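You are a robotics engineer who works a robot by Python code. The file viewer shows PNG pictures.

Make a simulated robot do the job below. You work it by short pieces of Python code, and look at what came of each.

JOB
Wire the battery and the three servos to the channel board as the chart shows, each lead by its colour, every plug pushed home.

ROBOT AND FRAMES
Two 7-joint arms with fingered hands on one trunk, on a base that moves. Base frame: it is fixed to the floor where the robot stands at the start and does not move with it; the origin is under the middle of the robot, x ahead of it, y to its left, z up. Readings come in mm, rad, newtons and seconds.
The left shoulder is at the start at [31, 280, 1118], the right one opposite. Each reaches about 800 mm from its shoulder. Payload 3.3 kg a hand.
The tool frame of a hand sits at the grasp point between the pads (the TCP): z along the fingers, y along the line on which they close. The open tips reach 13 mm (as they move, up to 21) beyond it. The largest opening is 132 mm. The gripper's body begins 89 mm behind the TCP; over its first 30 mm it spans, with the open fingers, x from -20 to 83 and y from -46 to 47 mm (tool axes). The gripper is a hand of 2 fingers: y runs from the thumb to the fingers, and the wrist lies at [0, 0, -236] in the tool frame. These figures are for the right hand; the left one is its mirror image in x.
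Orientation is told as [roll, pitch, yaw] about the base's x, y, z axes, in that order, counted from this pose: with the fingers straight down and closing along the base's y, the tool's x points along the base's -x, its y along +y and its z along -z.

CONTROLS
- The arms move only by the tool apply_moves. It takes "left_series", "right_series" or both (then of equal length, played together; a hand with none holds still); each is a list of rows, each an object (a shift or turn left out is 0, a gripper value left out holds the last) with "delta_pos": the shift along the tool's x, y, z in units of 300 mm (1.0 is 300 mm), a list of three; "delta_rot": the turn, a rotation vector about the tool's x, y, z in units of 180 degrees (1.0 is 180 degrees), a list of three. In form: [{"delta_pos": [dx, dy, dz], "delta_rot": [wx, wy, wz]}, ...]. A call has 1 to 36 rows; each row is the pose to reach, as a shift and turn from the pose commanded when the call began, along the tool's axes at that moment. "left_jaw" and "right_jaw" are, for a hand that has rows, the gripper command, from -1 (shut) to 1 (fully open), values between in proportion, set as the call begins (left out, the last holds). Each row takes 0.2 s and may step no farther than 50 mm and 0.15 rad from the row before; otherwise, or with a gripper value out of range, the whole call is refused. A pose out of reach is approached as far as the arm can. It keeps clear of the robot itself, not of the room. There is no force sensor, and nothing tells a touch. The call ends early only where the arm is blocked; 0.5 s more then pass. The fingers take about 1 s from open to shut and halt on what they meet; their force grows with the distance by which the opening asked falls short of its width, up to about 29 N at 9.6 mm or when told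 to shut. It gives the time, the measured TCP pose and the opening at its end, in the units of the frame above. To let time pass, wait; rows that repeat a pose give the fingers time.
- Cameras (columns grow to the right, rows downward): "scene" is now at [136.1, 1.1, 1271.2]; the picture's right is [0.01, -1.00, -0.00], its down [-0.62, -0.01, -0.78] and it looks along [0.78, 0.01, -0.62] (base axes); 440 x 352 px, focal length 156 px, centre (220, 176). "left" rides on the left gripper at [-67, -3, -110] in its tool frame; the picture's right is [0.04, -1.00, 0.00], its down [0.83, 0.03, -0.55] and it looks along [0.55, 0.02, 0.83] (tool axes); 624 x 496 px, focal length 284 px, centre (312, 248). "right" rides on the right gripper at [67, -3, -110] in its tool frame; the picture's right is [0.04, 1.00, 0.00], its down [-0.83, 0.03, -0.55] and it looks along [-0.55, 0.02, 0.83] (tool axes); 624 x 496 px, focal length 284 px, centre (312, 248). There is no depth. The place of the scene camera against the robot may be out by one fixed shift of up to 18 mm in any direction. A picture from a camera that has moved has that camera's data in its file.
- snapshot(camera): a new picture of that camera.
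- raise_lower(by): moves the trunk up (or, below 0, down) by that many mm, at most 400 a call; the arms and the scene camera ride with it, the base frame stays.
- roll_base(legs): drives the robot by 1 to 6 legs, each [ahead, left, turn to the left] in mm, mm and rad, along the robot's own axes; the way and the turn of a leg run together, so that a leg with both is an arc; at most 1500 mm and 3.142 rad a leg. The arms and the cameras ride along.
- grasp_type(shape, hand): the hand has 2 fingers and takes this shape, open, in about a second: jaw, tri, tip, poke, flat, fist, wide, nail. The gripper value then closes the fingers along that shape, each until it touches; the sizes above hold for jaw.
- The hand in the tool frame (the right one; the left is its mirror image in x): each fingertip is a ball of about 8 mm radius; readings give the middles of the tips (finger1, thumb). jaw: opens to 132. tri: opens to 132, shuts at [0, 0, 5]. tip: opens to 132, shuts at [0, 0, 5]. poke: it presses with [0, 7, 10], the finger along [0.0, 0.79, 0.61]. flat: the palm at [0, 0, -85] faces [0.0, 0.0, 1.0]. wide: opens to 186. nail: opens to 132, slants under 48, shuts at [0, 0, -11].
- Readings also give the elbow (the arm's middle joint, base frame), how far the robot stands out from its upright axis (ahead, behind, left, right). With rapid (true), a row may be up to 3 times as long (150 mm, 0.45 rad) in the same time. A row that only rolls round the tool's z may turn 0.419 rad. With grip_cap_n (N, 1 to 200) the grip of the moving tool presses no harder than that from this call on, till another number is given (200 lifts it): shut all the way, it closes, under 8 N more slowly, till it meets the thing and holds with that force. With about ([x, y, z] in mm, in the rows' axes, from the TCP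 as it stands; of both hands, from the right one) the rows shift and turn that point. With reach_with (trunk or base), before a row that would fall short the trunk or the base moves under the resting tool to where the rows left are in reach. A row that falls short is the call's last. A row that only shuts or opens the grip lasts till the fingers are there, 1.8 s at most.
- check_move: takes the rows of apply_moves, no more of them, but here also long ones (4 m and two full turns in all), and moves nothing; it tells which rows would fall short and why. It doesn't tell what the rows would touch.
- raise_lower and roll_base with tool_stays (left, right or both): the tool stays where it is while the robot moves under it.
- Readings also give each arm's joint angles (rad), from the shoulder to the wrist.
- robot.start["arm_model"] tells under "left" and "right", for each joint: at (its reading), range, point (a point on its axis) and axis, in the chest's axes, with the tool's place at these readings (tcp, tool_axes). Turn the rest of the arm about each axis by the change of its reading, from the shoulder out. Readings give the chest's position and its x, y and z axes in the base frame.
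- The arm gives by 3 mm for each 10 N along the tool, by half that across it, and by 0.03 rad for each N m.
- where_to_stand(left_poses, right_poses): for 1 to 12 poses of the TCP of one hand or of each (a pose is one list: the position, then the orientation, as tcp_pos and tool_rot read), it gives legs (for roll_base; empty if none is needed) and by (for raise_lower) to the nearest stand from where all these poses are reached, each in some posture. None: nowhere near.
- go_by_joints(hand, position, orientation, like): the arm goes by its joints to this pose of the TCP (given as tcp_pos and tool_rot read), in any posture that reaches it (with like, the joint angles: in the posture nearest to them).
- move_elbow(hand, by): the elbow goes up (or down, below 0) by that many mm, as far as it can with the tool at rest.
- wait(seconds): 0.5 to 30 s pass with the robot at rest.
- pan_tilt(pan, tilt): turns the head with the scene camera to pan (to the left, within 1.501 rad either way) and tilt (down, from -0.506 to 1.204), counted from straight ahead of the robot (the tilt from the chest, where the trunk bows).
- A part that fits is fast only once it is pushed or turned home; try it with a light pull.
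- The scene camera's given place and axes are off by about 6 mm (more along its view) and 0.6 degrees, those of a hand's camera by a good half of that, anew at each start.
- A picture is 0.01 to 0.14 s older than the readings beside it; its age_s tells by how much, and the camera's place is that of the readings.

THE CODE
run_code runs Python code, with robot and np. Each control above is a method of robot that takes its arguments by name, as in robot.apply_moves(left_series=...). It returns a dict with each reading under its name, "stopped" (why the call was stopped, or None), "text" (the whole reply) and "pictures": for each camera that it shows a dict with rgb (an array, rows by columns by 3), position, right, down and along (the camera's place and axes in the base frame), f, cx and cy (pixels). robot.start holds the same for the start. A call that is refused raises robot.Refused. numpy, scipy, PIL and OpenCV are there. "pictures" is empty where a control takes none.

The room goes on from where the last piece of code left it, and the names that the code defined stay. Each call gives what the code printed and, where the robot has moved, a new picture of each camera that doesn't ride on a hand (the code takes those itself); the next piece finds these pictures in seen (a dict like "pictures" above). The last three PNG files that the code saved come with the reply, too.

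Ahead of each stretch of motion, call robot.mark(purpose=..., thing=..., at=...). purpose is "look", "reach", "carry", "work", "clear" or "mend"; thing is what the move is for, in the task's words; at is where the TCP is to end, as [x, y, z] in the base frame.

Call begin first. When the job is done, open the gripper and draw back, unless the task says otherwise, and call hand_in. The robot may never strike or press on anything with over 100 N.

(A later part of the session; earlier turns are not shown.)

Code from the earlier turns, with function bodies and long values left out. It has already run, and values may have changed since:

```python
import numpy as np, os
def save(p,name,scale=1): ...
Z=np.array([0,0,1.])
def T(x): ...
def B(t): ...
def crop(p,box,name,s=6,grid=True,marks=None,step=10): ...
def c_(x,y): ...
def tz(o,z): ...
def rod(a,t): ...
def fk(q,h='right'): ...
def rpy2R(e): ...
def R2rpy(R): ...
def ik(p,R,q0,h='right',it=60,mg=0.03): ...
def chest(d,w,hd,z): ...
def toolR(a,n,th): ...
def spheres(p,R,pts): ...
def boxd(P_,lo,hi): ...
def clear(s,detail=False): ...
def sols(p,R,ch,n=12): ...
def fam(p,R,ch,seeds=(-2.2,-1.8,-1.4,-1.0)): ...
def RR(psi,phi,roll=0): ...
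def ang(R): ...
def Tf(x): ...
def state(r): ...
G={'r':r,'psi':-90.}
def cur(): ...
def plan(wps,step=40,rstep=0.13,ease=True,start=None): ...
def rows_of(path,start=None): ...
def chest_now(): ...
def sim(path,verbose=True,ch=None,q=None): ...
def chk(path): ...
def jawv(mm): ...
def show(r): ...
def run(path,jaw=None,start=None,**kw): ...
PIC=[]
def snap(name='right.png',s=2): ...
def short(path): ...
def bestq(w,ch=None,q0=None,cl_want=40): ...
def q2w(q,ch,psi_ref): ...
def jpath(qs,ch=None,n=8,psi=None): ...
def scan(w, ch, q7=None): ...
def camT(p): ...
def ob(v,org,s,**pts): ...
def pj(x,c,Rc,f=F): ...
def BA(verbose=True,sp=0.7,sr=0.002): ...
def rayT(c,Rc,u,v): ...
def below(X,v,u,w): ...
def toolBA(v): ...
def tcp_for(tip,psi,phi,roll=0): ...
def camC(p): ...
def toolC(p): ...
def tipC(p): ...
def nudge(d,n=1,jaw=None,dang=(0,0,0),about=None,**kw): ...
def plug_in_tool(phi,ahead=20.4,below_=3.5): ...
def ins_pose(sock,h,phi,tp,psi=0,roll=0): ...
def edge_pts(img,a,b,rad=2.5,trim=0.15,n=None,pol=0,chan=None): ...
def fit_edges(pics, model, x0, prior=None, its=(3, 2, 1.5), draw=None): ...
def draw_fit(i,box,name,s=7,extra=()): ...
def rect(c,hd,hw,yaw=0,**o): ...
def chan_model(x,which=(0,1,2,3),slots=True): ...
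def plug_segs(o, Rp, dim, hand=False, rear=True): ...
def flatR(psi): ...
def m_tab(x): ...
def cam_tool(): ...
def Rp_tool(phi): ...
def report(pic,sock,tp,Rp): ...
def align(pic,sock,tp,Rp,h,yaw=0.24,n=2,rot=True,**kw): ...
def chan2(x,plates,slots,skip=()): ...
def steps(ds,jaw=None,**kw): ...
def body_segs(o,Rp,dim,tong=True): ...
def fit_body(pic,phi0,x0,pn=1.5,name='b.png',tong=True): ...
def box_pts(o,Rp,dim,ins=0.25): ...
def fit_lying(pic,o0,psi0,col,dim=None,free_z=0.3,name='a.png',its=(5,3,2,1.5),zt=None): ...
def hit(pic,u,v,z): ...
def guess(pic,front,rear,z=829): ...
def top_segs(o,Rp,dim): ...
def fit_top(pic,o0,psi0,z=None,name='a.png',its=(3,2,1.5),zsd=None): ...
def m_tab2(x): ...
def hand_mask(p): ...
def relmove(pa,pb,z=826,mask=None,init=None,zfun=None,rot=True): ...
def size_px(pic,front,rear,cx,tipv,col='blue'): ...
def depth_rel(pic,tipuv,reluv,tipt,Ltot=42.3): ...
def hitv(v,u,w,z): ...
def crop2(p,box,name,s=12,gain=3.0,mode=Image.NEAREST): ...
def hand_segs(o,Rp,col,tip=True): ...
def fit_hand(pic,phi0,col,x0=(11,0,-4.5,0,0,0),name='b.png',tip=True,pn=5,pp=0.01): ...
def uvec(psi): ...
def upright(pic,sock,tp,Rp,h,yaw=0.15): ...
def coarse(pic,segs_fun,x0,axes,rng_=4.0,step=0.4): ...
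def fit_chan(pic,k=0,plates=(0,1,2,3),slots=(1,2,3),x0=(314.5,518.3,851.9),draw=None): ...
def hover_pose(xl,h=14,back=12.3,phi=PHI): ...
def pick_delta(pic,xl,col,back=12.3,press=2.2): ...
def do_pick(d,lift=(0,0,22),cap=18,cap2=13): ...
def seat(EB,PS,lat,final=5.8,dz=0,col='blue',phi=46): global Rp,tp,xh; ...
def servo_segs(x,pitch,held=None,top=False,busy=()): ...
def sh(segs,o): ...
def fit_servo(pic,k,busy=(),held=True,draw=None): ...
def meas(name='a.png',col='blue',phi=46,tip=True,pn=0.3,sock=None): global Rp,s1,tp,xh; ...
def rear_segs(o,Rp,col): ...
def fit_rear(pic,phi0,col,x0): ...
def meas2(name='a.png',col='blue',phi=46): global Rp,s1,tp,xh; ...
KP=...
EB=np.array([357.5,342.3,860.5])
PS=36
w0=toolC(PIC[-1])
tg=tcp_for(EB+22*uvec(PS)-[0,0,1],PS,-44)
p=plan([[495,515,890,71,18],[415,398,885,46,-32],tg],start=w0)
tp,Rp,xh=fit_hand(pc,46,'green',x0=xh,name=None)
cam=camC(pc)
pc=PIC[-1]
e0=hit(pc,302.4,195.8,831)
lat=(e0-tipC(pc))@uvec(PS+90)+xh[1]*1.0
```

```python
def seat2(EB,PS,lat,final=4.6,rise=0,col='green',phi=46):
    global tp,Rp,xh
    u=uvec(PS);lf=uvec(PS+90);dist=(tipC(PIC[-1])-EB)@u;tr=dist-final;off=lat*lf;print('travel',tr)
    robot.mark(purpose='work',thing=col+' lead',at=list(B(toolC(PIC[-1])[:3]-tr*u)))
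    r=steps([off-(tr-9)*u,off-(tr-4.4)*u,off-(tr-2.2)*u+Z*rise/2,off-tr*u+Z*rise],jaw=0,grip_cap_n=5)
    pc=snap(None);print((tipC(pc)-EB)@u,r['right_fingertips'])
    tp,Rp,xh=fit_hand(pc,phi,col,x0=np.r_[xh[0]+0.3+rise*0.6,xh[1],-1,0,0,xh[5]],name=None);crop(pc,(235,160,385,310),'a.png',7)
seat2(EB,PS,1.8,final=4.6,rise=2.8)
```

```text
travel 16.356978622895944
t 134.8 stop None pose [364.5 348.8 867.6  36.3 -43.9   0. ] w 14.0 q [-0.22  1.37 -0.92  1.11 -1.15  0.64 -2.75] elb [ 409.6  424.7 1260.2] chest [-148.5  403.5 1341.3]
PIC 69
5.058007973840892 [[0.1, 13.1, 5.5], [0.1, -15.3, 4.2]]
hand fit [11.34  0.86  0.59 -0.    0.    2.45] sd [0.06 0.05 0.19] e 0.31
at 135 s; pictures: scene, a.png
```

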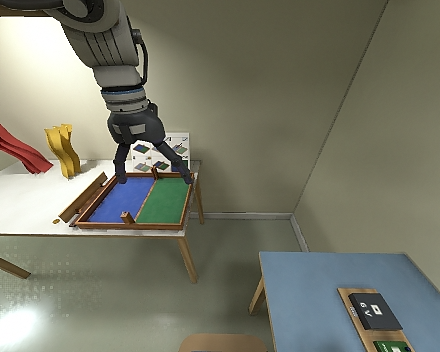

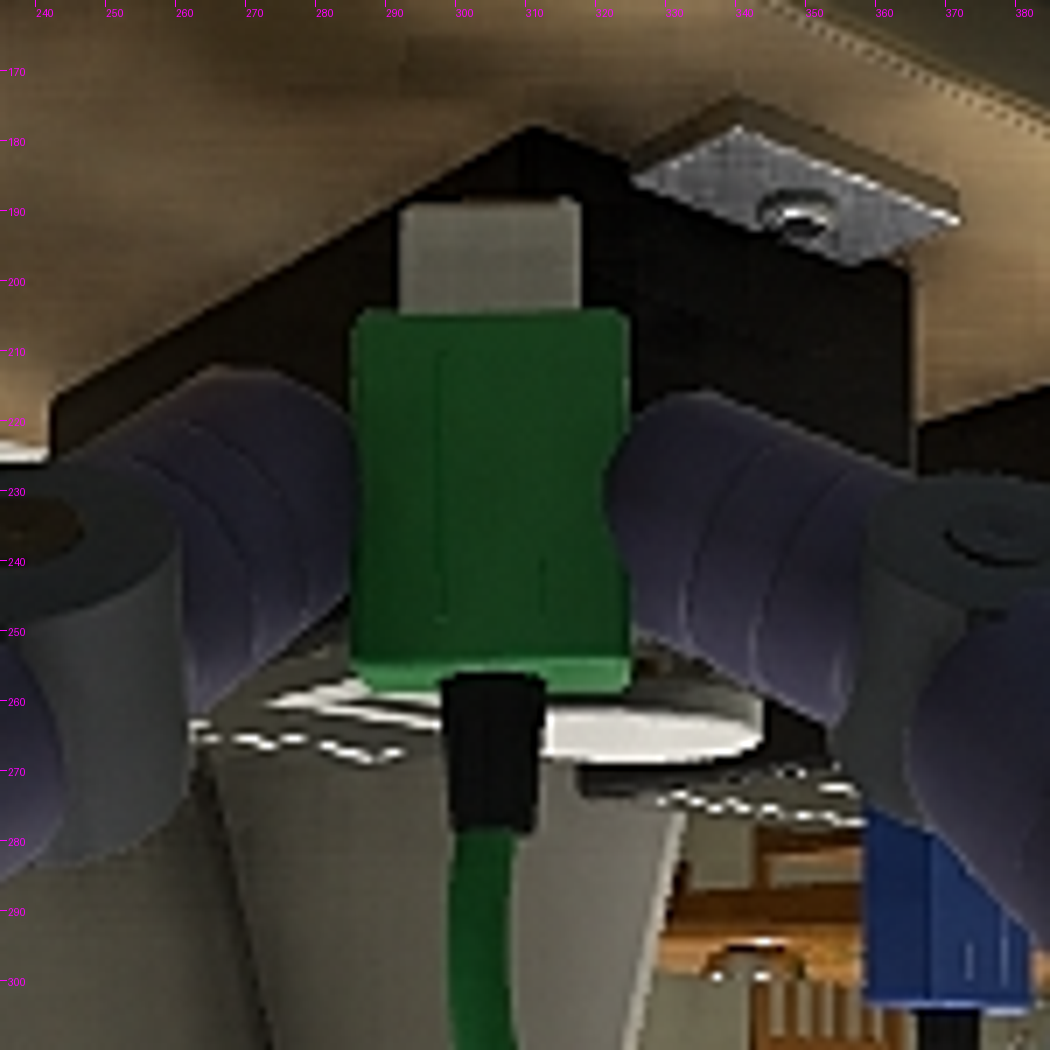

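```python
pc=PIC[-1];w0=toolC(pc);u=uvec(PS)
S4=np.array([314.5,417.6,851.9])
tg=upright(pc,S4,tp,Rp,9);print(tg)
p=np.vstack([w0,w0+np.r_[1.0*u,0,0,0],plan([w0+np.r_[10*u+[0,0,6],0,0,0],[362,385,893,20,-44,-1],tg],start=w0,step=28)])
print(len(p),short(p))
robot.mark(purpose='carry',thing='green lead',at=list(B(tg[:3])))
r=run(p,start=w0,jaw=0,grip_cap_n=16)
G['sock']=lambda p:fit_chan(p,3,plates=(1,2,3),slots=(1,2,3),draw=(130,130,400,260))
e=meas('a.png',col='green',pn=2)
save(PIC[-1],'b.png',2)
```

```text
[317.66 417.4  884.95   0.15 -44.    -2.45]
8 every row is in reach
t 137.1 stop None pose [319.5 415.7 881.5   0.3 -44.   -2.4] w 12.9 q [-0.88  1.58 -0.7   1.45 -0.02  0.89 -1.57] elb [ 419.4  426.  1317.2] chest [-148.1  402.7 1343.2]
PIC 70
hand fit [11.28  0.5   1.64 -0.   -0.    2.36] sd [0.06 0.05 0.19] e 0.28
chan [315.43 516.53 852.76   7.02] [0.15 0.04 0.06 1.28] 0.38
tip-sock [ 0.15 -0.79  5.44] axis [-0.  0. -1.] yaw 0.33
ball-sock [-1.44 -0.85 25.54]
at 137 s; pictures: scene, c.png, a.png, b.png
```

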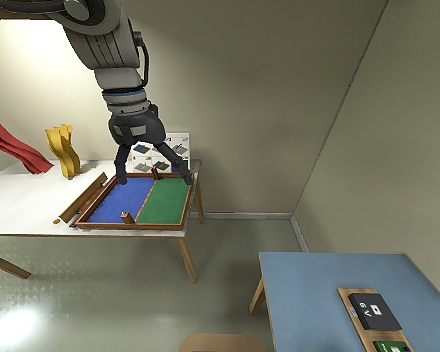

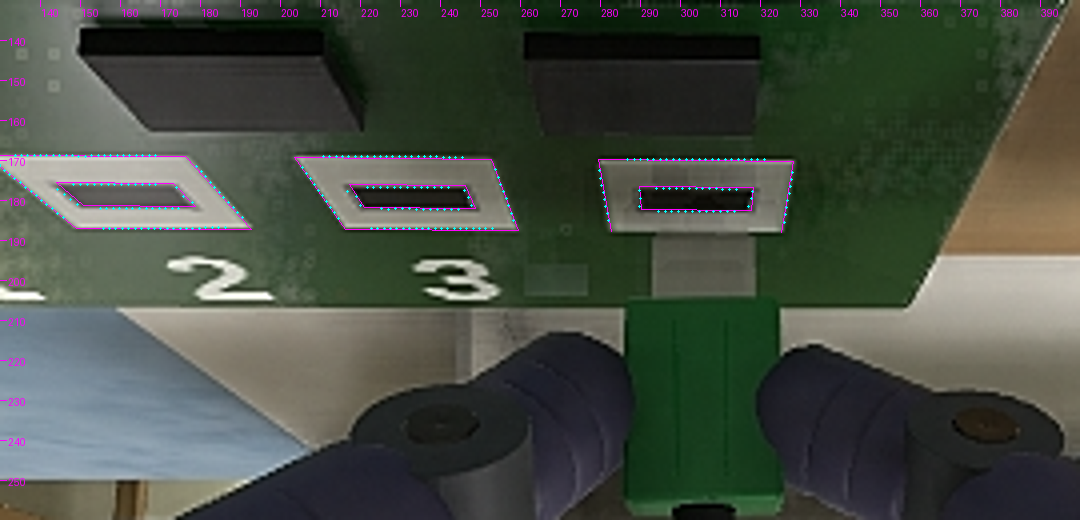

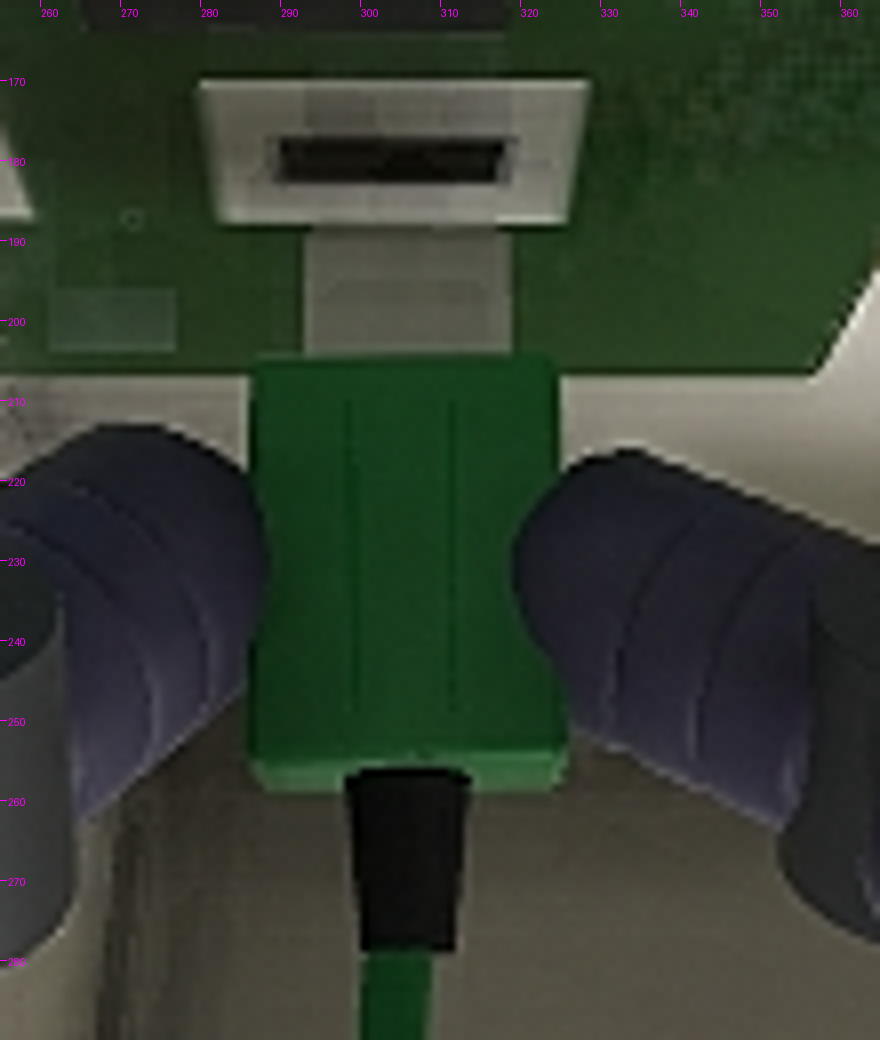

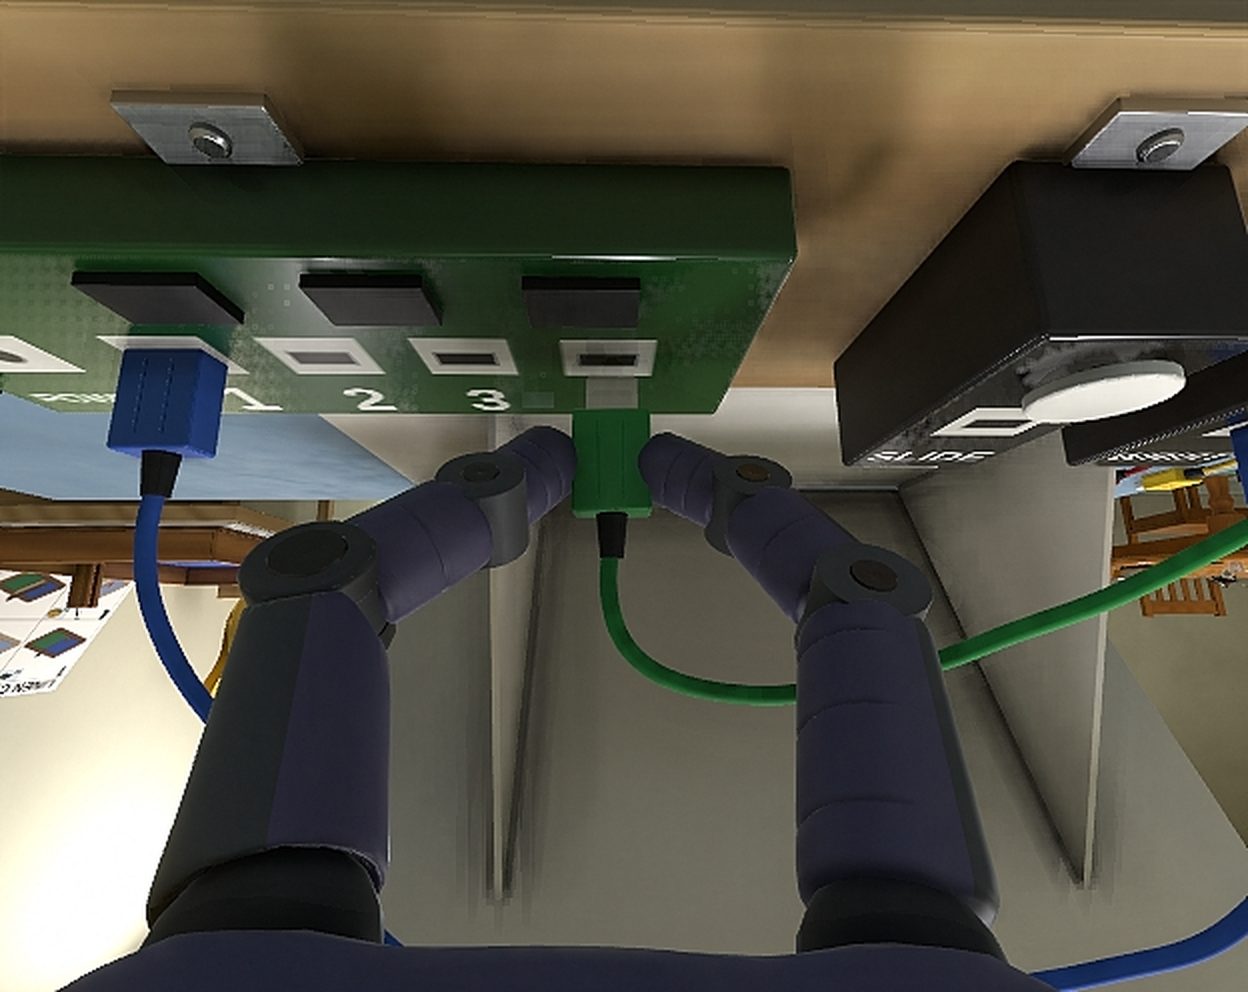

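```python
robot.mark(purpose='work',thing='green lead',at=list(B(toolC(PIC[-1])[:3]+[0,0.7,-4])))
r=steps([[0,0.7,-2.5],[0,0.7,-3.9]])
e=meas('a.png',col='green',pn=2)
fit_hand(PIC[-1],46,'green',x0=xh,pn=5,pp=5,name='b.png')
```

```text
t 138.1 stop None pose [319.9 415.  880.3   0.4 -44.   -2.3] w 13.0 q [-0.87  1.56 -0.69  1.44 -0.06  0.89 -1.59] elb [ 421.   424.  1316.7] chest [-148.1  402.6 1343.2]
PIC 71
hand fit [11.61  0.65  0.99 -0.   -0.    1.78] sd [0.06 0.06 0.18] e 0.2
chan [314.85 517.26 851.49   8.11] [0.17 0.04 0.06 1.66] 0.38
tip-sock [-0.48 -0.52  2.48] axis [-0.   -0.01 -1.  ] yaw 0.39
ball-sock [-1.43 -0.65 22.9 ]
hand fit [11.74  0.65  0.75 -0.   -1.01  1.8 ] sd [0.11 0.06 0.25] e 0.2
at 138 s; pictures: scene, c.png, a.png, b.png
```

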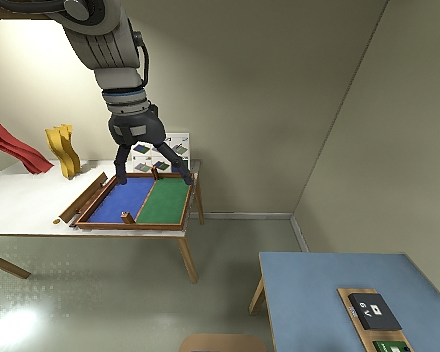

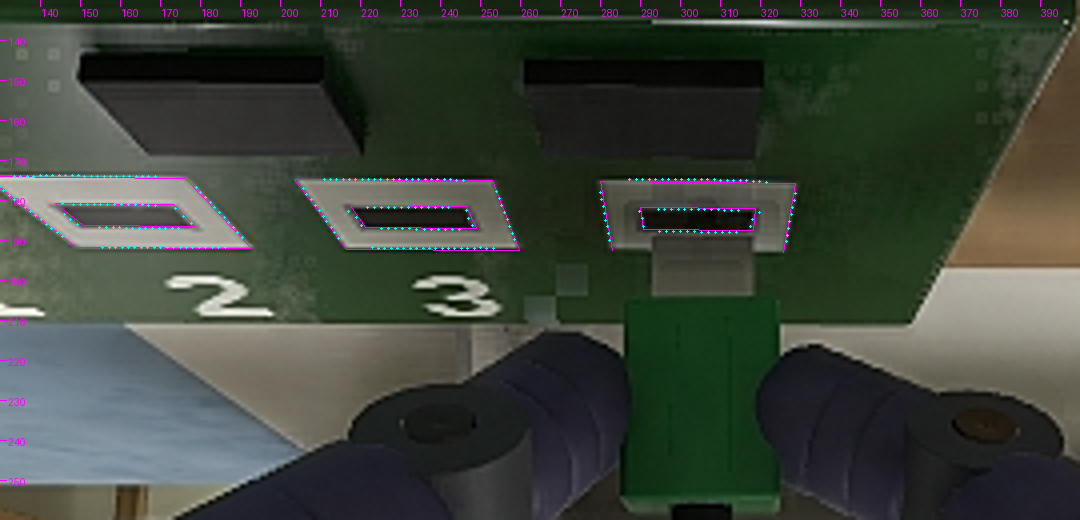

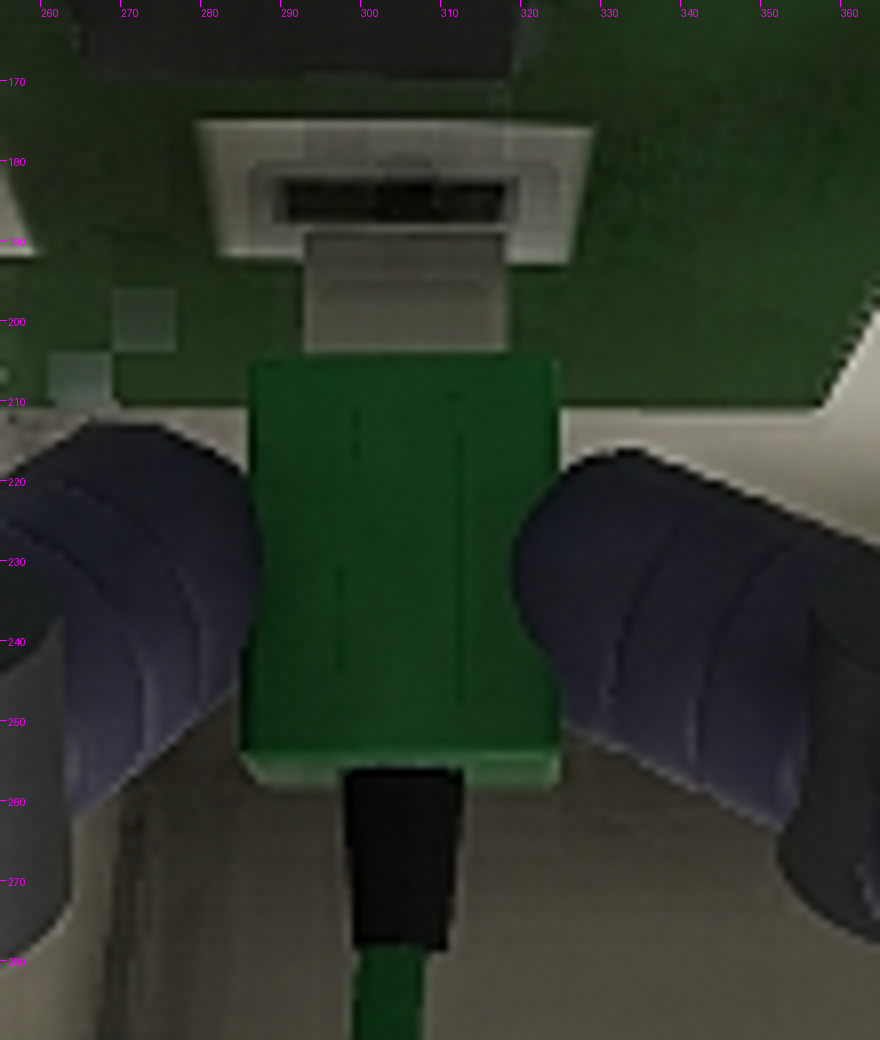

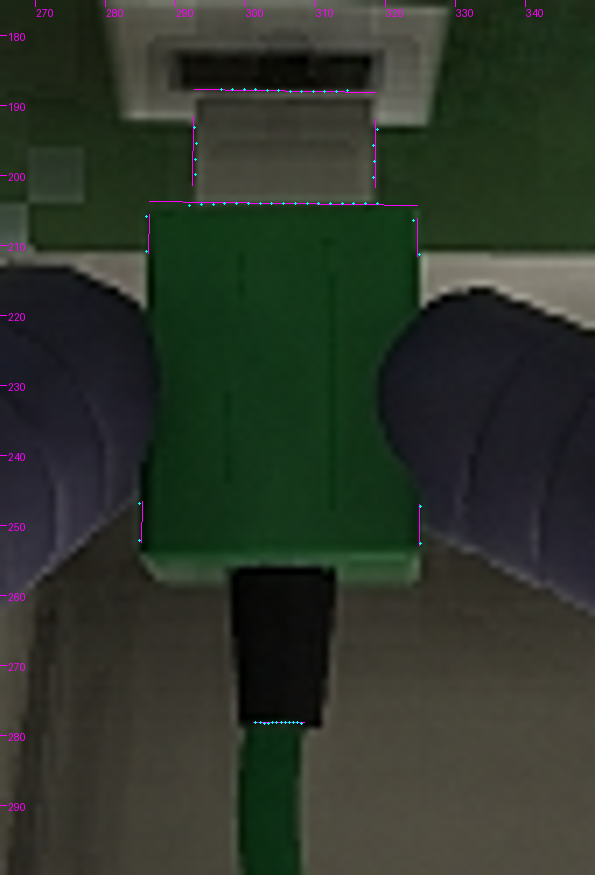

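```python
robot.mark(purpose='work',thing='green lead',at=list(B(toolC(PIC[-1])[:3]+[0,0.4,-7])))
r=steps([[0.3,0.4,-2],[0.3,0.4,-4.5],[0.2,0.4,-7.2]])
G['sock']=lambda p:fit_chan(p,3,plates=(1,2,3),slots=(1,2),draw=None)
xh=np.array([10.5,0.6,0.9,0,0,2.])
e=meas2('a.png',col='green')
```

```text
t 139.1 stop None pose [318.7 416.4 875.    0.5 -44.1  -2.4] w 12.9 q [-0.83  1.52 -0.67  1.41 -0.17  0.9  -1.65] elb [ 420.   417.7 1306.1] chest [-149.6  404.  1344.3]
PIC 72
rear fit [10.77  0.54  0.9  -0.    0.    1.61] e 0.1
chan [315.26 515.65 852.21  11.89] [0.17 0.05 0.06 1.44] 0.41
tip-sock [-1.42  0.26 -2.46] axis [-0.   -0.01 -1.  ] yaw 0.4
ball-sock [-2.28  0.23 17.13]
at 139 s; pictures: scene, a.png
```

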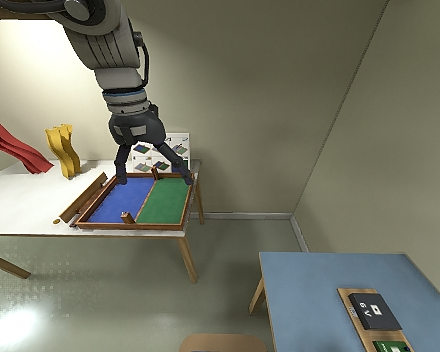

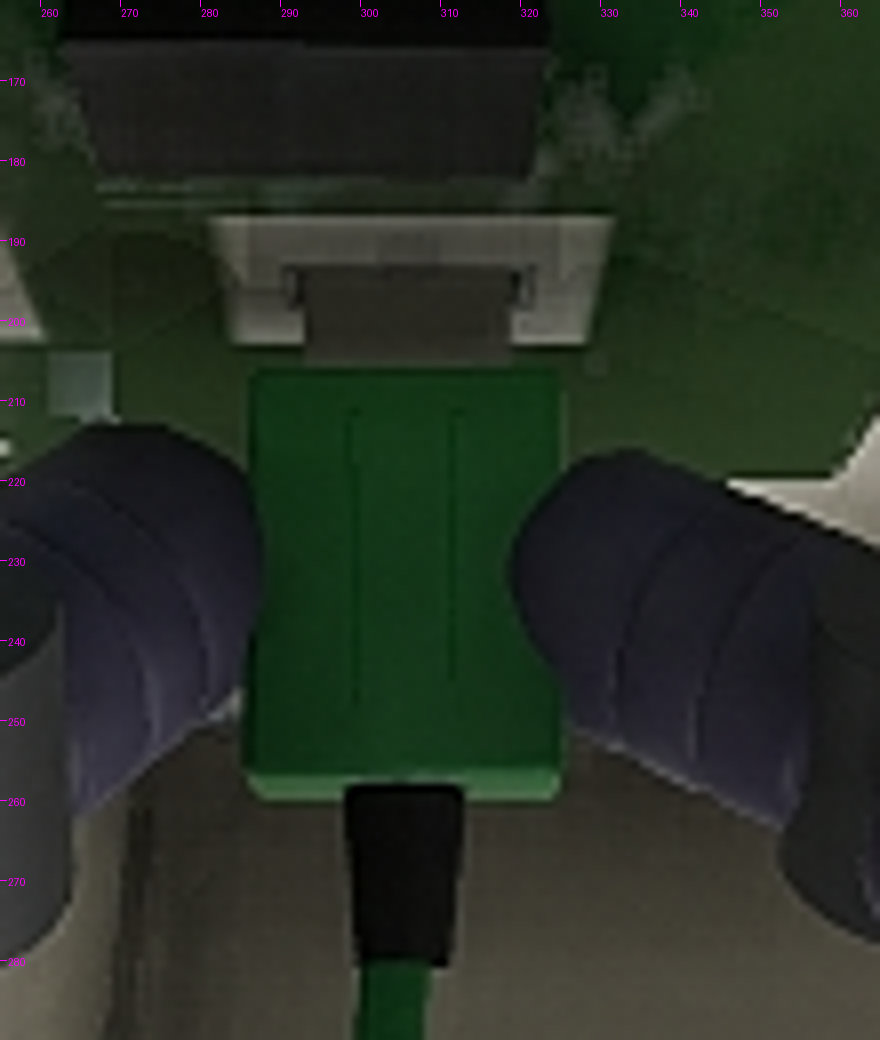

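```python
robot.mark(purpose='work',thing='green lead',at=list(B(toolC(PIC[-1])[:3]+[0,0,-8])))
r=steps([[0.5,-0.1,-2.8],[0.6,-0.2,-5.6],[0.6,-0.2,-8.4],[0.5,-0.2,-10.7]],jaw=0,grip_cap_n=17)
xh[0]=9.3
e=meas2('a.png',col='green')
```

```text
t 140.3 stop None pose [319.5 416.9 866.7   0.4 -44.1  -2.4] w 14.1 q [-0.74  1.47 -0.68  1.36 -0.31  0.9  -1.74] elb [ 417.   407.6 1297. ] chest [-148.6  402.8 1345.4]
PIC 73
rear fit [ 9.38  0.1   0.9  -0.    0.    2.56] e 0.25
chan [315.49 516.23 851.62   6.27] [0.19 0.05 0.05 1.7 ] 0.35
tip-sock [-0.73  0.41 -8.94] axis [-0.  0. -1.] yaw 0.23
ball-sock [-1.57  0.67  9.25]
at 140 s; pictures: scene, a.png
```

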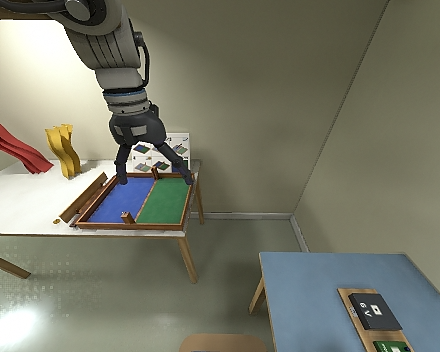

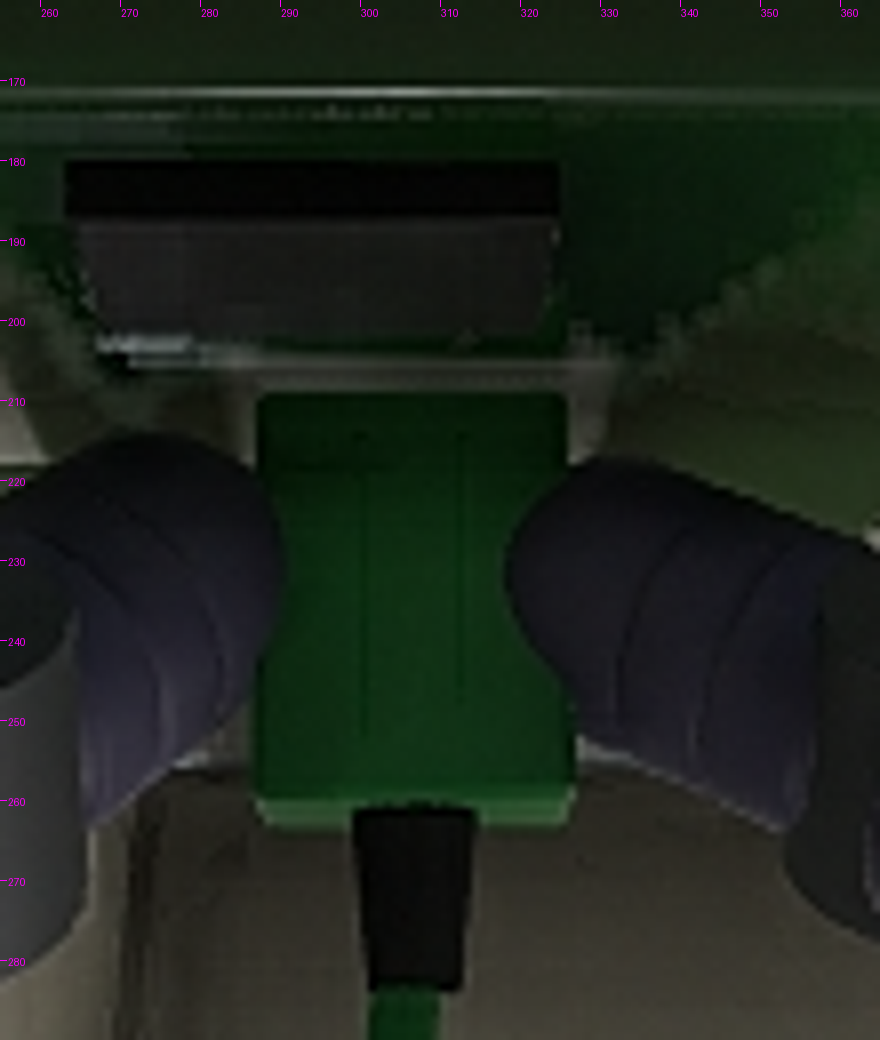

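```python
r=steps([[0.2,0,3.5],[0.3,0,6.4]])
xh[0]=10.8
e=meas2('a.png',col='green')
save(PIC[-1],'b.png',2)
```

```text
t 141.1 stop None pose [320.3 415.7 867.1   0.3 -43.9  -2.4] w 13.6 q [-0.79  1.5  -0.67  1.39 -0.23  0.89 -1.69] elb [ 418.7  415.8 1302.2] chest [-147.8  404.4 1344.5]
PIC 74
rear fit [11.22  0.24  0.9  -0.    0.    1.95] e 0.2
chan [315.41 516.22 853.     7.21] [0.2  0.05 0.06 1.63] 0.35
tip-sock [-0.07  0.2  -8.91] axis [ 0.   -0.01 -1.  ] yaw 0.22
ball-sock [-0.98  0.45 11.12]
at 141 s; pictures: scene, a.png, b.png
```

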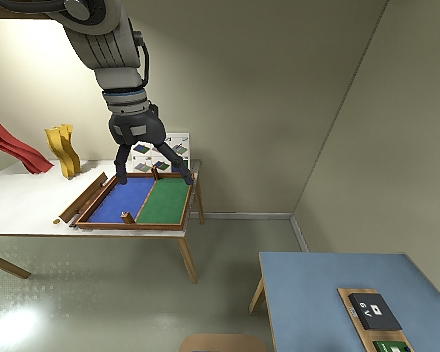

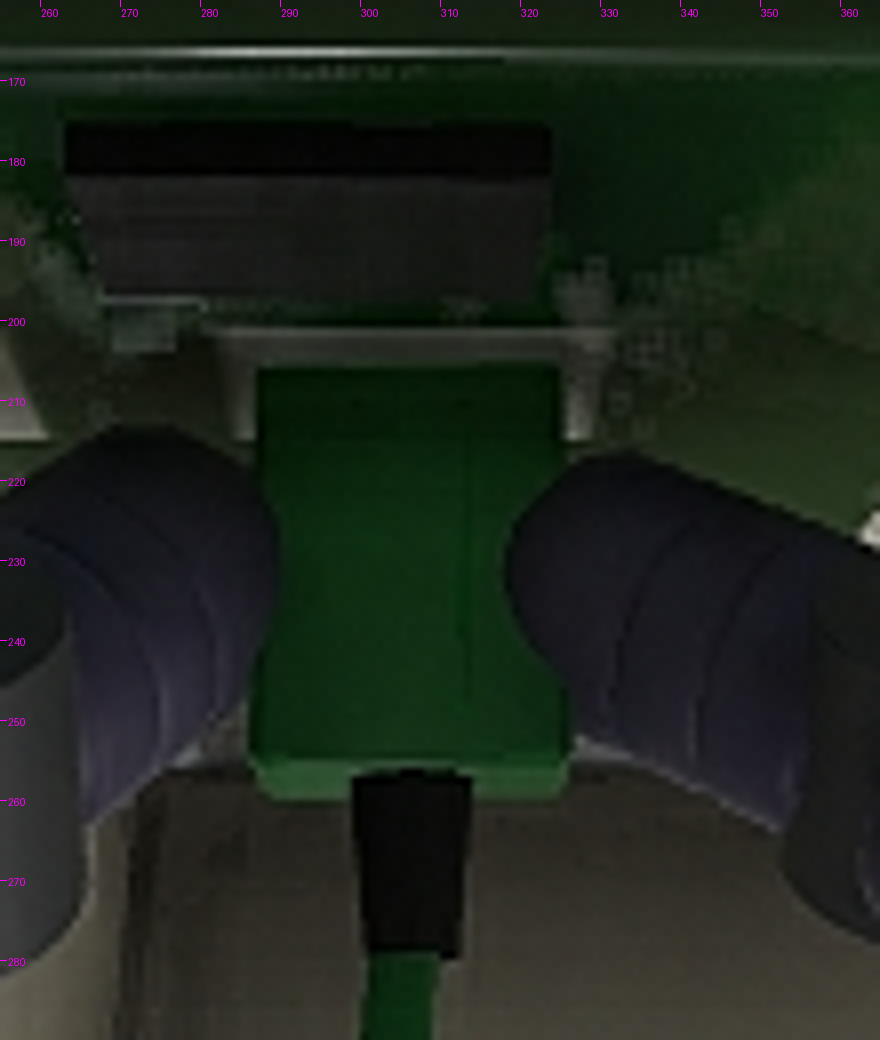

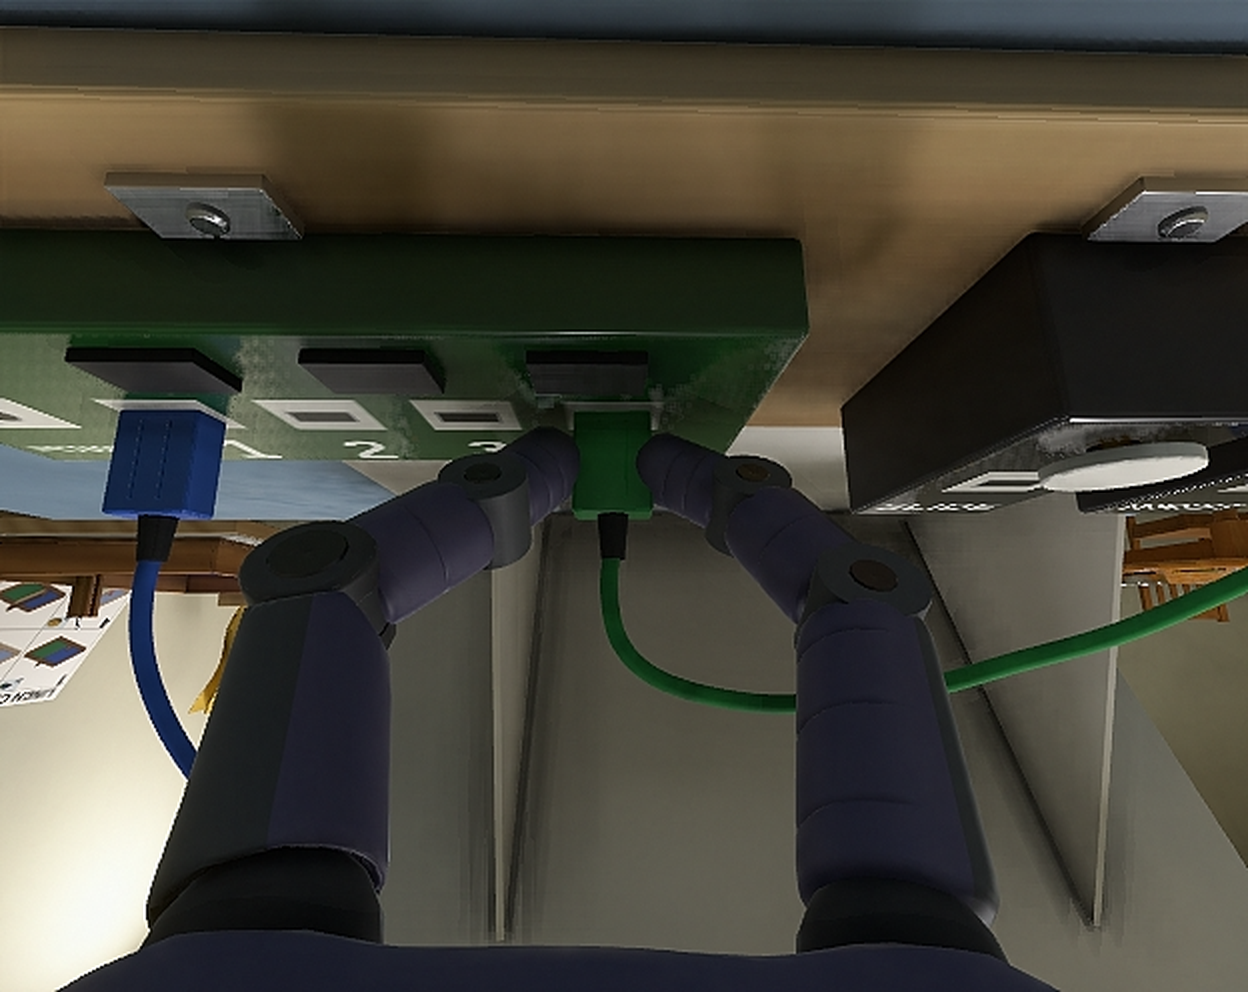

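```python
KP['sGR']=[366,156,864,-24,-44];KP['sGRh']=[382,150,864,-24,-44]
for hd,z in [(78,1310),(75,1310),(75,1290),(72,1325),(70,1310),(78,1280)]:
    ch=chest(-153,398,np.radians(hd),z);o=[]
    for k in ['gR','sGR','sGRh','GRIP','yN','sSL','SL','yF','c3','rF','bat','pw']:
        s=scan(np.array(KP[k],float),ch);o.append(f"{k}:{s[1] if s else None}")
    print(hd,z,' '.join(o))
ch=chest(-153,398,np.radians(75),1310)
for k in ['gR','sGRh','GRIP','yN','sSL','rF','bat']:
    s=scan(np.array(KP[k],float),ch)
    if s:
        w=np.array(KP[k],float);R=RR(*w[3:]);pw=fk(s[0])[2]@ch[1].T+ch[0];print(k,s[0],'elb',pw[3].round(),'sh',pw[1].round(),clear(spheres(w[:3],R,pw),True))
print(G['r']['robot x, y, heading'],chest_now())
```

```text
78 1310 gR:0.46 sGR:0.41 sGRh:None GRIP:0.82 yN:0.56 sSL:0.25 SL:0.91 yF:0.46 c3:0.59 rF:0.09 bat:0.39 pw:0.53
75 1310 gR:0.41 sGR:0.48 sGRh:0.37 GRIP:0.92 yN:0.61 sSL:0.23 SL:0.8 yF:0.44 c3:0.52 rF:0.09 bat:0.28 pw:0.51
75 1290 gR:0.36 sGR:0.3 sGRh:0.42 GRIP:0.88 yN:0.58 sSL:0.17 SL:0.85 yF:0.35 c3:0.47 rF:0.15 bat:0.31 pw:0.46
72 1325 gR:0.36 sGR:0.56 sGRh:0.22 GRIP:0.89 yN:0.68 sSL:0.21 SL:0.59 yF:0.49 c3:0.53 rF:0.16 bat:0.17 pw:0.45
70 1310 gR:0.32 sGR:0.59 sGRh:0.5 GRIP:0.81 yN:0.7 sSL:0.16 SL:0.47 yF:0.45 c3:0.48 rF:0.14 bat:0.14 pw:0.43
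78 1280 gR:0.39 sGR:0.22 sGRh:0.34 GRIP:0.78 yN:0.54 sSL:0.17 SL:0.82 yF:0.32 c3:0.48 rF:0.2 bat:0.39 pw:0.48
gR [ 0.78  1.19 -2.16  0.87 -1.06  0.25 -0.34] elb [ 397.  357. 1206.] sh [ 124.  349. 1310.] {'chart': (113, 3), 'wall': (32, 11), 'table': (35, 17), 'board': (89, 17), 'chart2': (242, 16)}
sGRh [-0.69  1.14 -0.92  0.41 -0.02  1.6  -1.73] elb [ 350.  207. 1191.] sh [ 124.  349. 1310.] {'chart': (93, 3), 'wall': (18, 11), 'table': (45, 16), 'board': (56, 18), 'chart2': (103, 11)}
GRIP [-0.19  1.62 -1.64  1.35  0.04  1.   -1.92] elb [ 405.  269. 1297.] sh [ 124.  349. 1310.] {'chart': (151, 2), 'wall': (67, 11), 'table': (65, 16), 'board': (27, 18), 'chart2': (199, 11)}
yN [-0.53  1.12 -1.95  1.33  0.66  0.53  1.23] elb [ 344.  200. 1188.] sh [ 124.  349. 1310.] {'chart': (54, 9), 'wall': (196, 5), 'table': (35, 17), 'board': (101, 14), 'chart2': (93, 10)}
sSL [ 1.22  1.14 -2.29  1.05 -1.24  0.78 -2.69] elb [ 403.  404. 1241.] sh [ 124.  349. 1310.] {'chart': (129, 2), 'wall': (49, 11), 'table': (45, 16), 'board': (11, 18), 'chart2': (407, 17)}
rF [-1.02  0.98 -1.15  1.46  1.38 -0.74 -2.63] elb [ 304.  143. 1207.] sh [ 124.  349. 1310.] {'chart': (3, 9), 'wall': (202, 16), 'table': (35, 17), 'board': (18, 18), 'chart2': (120, 17)}
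bat [ 1.29  0.68 -2.29  0.59 -0.87  1.31 -1.69] elb [ 344.  521. 1222.] sh [ 124.  349. 1310.] {'chart': (109, 3), 'wall': (68, 11), 'table': (65, 16), 'board': (27, 17), 'chart2': (475, 0)}
[237.3, 220.6, 1.773] (array([-147.84,  404.38, 1344.5 ]), array([[-0.01, -1.  ,  0.  ],
       [ 1.  , -0.01,  0.01],
       [-0.01,  0.  ,  1.  ]]))
at 141 s; pictures: none, as the robot has not moved
```

```python
w0=toolC(PIC[-1])
p1=np.vstack([w0,plan([w0+[14,0,12,0,0,0],w0+[50,3,45,0,2,1],[405,425,990,-15,-15,0]],start=w0,step=36)])
print(len(p1),short(p1))
robot.mark(purpose='clear',thing='green lead',at=list(B(p1[-1][:3])))
r=run(p1,start=w0,jaw=27,grip_cap_n=18)
pc=snap('a.png')
robot.mark(purpose='reach',thing='green lead',at=list(B(np.array([501,160,835]))))
r=robot.roll_base(legs=[[0,0,-0.27]]);G['r']=r;print(r['stopped'],r['robot x, y, heading'])
r=robot.raise_lower(by=-33);G['r']=r;G['psi']=-30;show(r)
pc=snap('b.png');print(toolC(pc),chest_now())
```

```text
8 every row is in reach
t 143.9 stop None pose [404.7 426.  991.4 -15.1 -15.1  -0.2] w 26.7 q [-0.67  2.13 -1.52  1.96  0.75  0.37 -1.15] elb [ 390.9  507.9 1446.7] chest [-146.9  405.  1342.7]
PIC 75
None [236.8, 225.8, 1.507]
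t 146.3 stop None pose [390.8 275.6 959.1 -30.6 -15.1  -0.2] w 26.7 q [-0.29  2.14 -1.61  1.98  0.41  0.41 -1.24] elb [ 385.3  315.6 1439.2] chest [-147.2  403.6 1309.1]
PIC 76
[388.97 276.38 959.38 -30.68 -15.18  -0.02] (array([-147.18,  403.64, 1309.1 ]), array([[ 0.26, -0.97,  0.  ],
       [ 0.97,  0.26,  0.01],
       [-0.01,  0.  ,  1.  ]]))
at 146 s; pictures: scene, a.png, b.png
```

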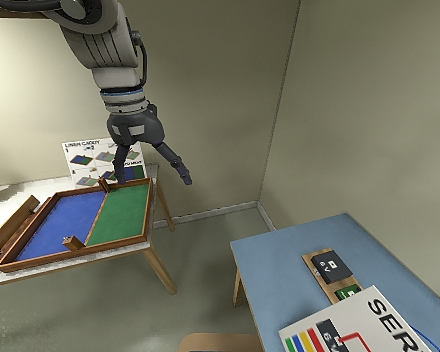

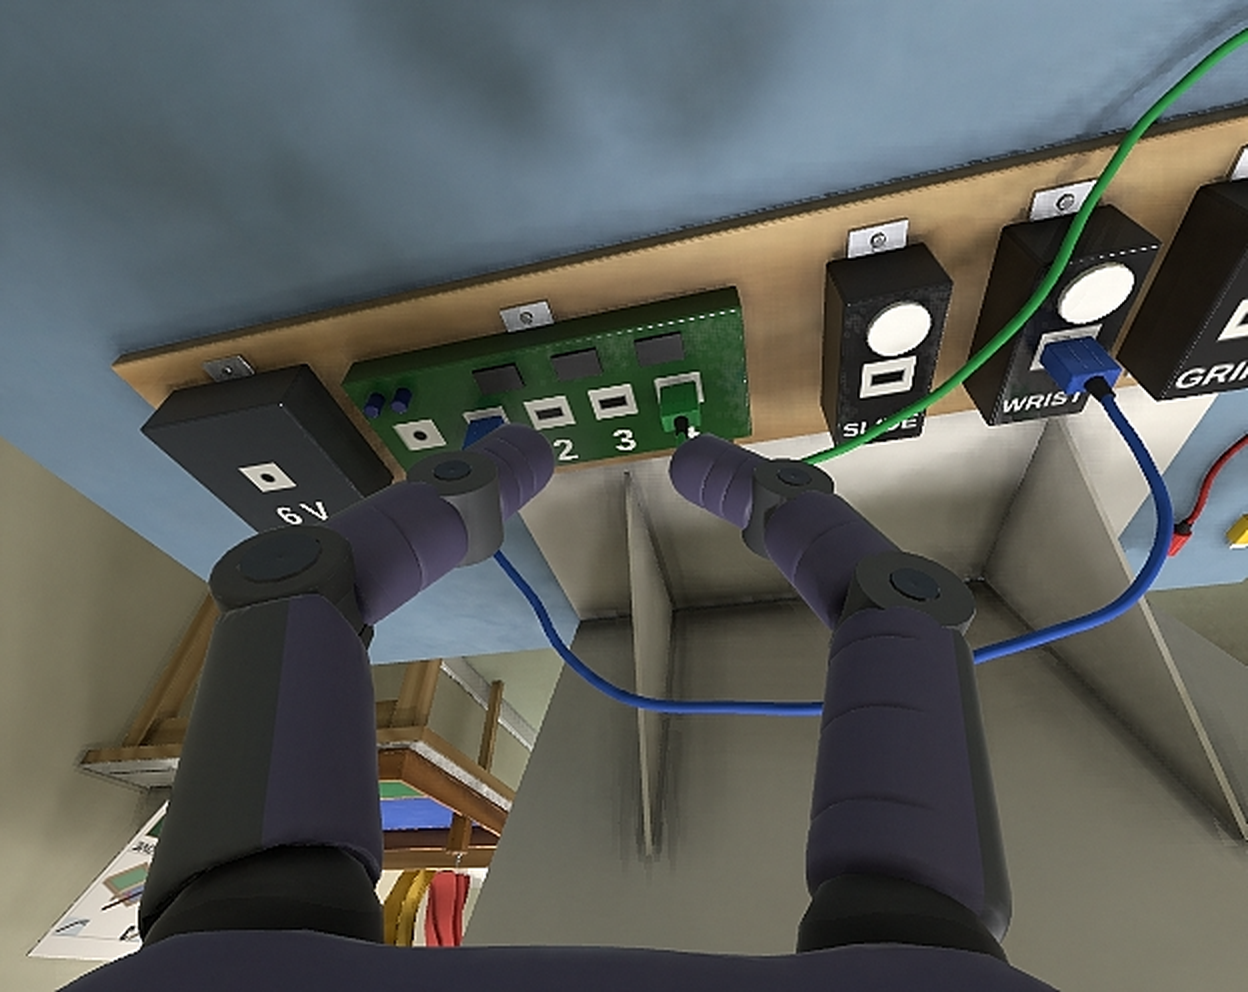

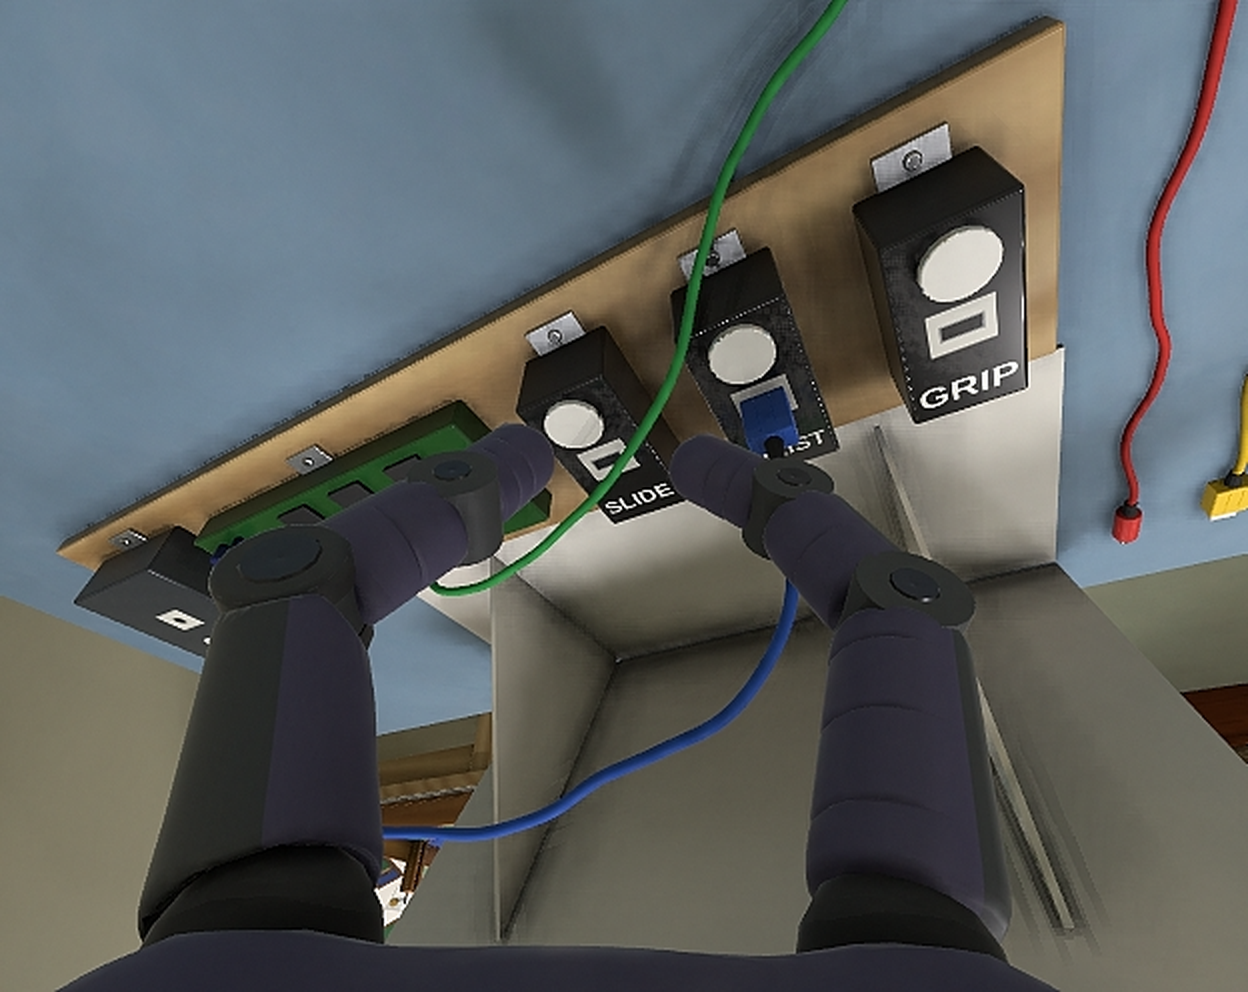

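```python
pc=PIC[-1]
for nm,uv,z in [('GRIP',(481.5,163),868.2),('SLIDE',(304,228.5),868.2),('corner',(532,12),831),('bat',(90,309.5),866)]:
    print(nm,hit(pc,*uv,z).round(1))
for uv in [(415,2),(385,45),(365,80)]: print([hit(pc,*uv,z).round() for z in (823,840)])
print('red near',hit(pc,563.5,263,826),'yellow near',hit(pc,611,249,826))
w0=toolC(pc)
p=plan([[440,235,935,-55,15],[478,200,895,-75,40]],start=w0);print(len(p),short(p));sim(p)
```

```text
GRIP [316.5 178.7 868.2]
SLIDE [317.7 321.4 868.2]
corner [379.7 134.2 831. ]
bat [315.4 645.6 866. ]
[array([414., 192., 823.]), array([419., 195., 840.])]
[array([402., 214., 823.]), array([407., 215., 840.])]
[array([389., 233., 823.]), array([395., 233., 840.])]
red near [ 84.85  90.63 826.  ] yellow near [ 90.97  45.83 826.  ]
11 every row is in reach
0 [398. 269. 957. -35. -10.  -0.] [-0.29  2.16 -1.6   2.03  0.39  0.29 -1.19] err 0.0 elb [ 386.  317. 1443.] wall (102, 16)
3 [425. 248. 945. -48.   6.  -0.] [-0.34  2.17 -1.48  2.13  0.21 -0.06 -0.94] err 0.0 elb [ 388.  327. 1441.] board (107, 17)
6 [450. 226. 927. -60.  22.   0.] [-0.48  2.09 -1.13  2.11 -0.23 -0.27 -0.51] err 0.0 elb [ 401.  343. 1412.] board (91, 17)
9 [474. 204. 900. -73.  37.   0.] [-0.75  1.83 -0.52  1.83 -0.91 -0.23 -0.21] err 0.0 elb [ 418.  330. 1337.] board (74, 17)
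10 [478. 200. 895. -75.  40.   0.] [-0.84  1.74 -0.32  1.74 -1.07 -0.25 -0.23] err 0.0 elb [ 419.  317. 1315.] board (72, 17)
at 146 s; pictures: scene
```

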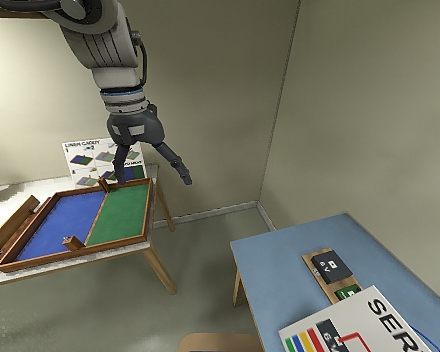

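```python
w0=toolC(PIC[-1])
p=plan([[420,235,938,-45,14],[448,180,898,-58,40]],start=w0);print(len(p),short(p))
robot.mark(purpose='reach',thing='green lead',at=list(B(np.array([460,145,835]))))
r=run(p,start=w0)
pc=snap('b.png')
```

```text
9 every row is in reach
t 148.8 stop None pose [448.7 177.9 898.1 -57.8  40.1  -0. ] w 26.7 q [-0.57  1.74 -0.77  2.03 -0.93 -0.64 -0.29] elb [ 415.7  304.2 1322.8] chest [-147.3  404.2 1309.1]
PIC 77
at 149 s; pictures: scene, b.png
```

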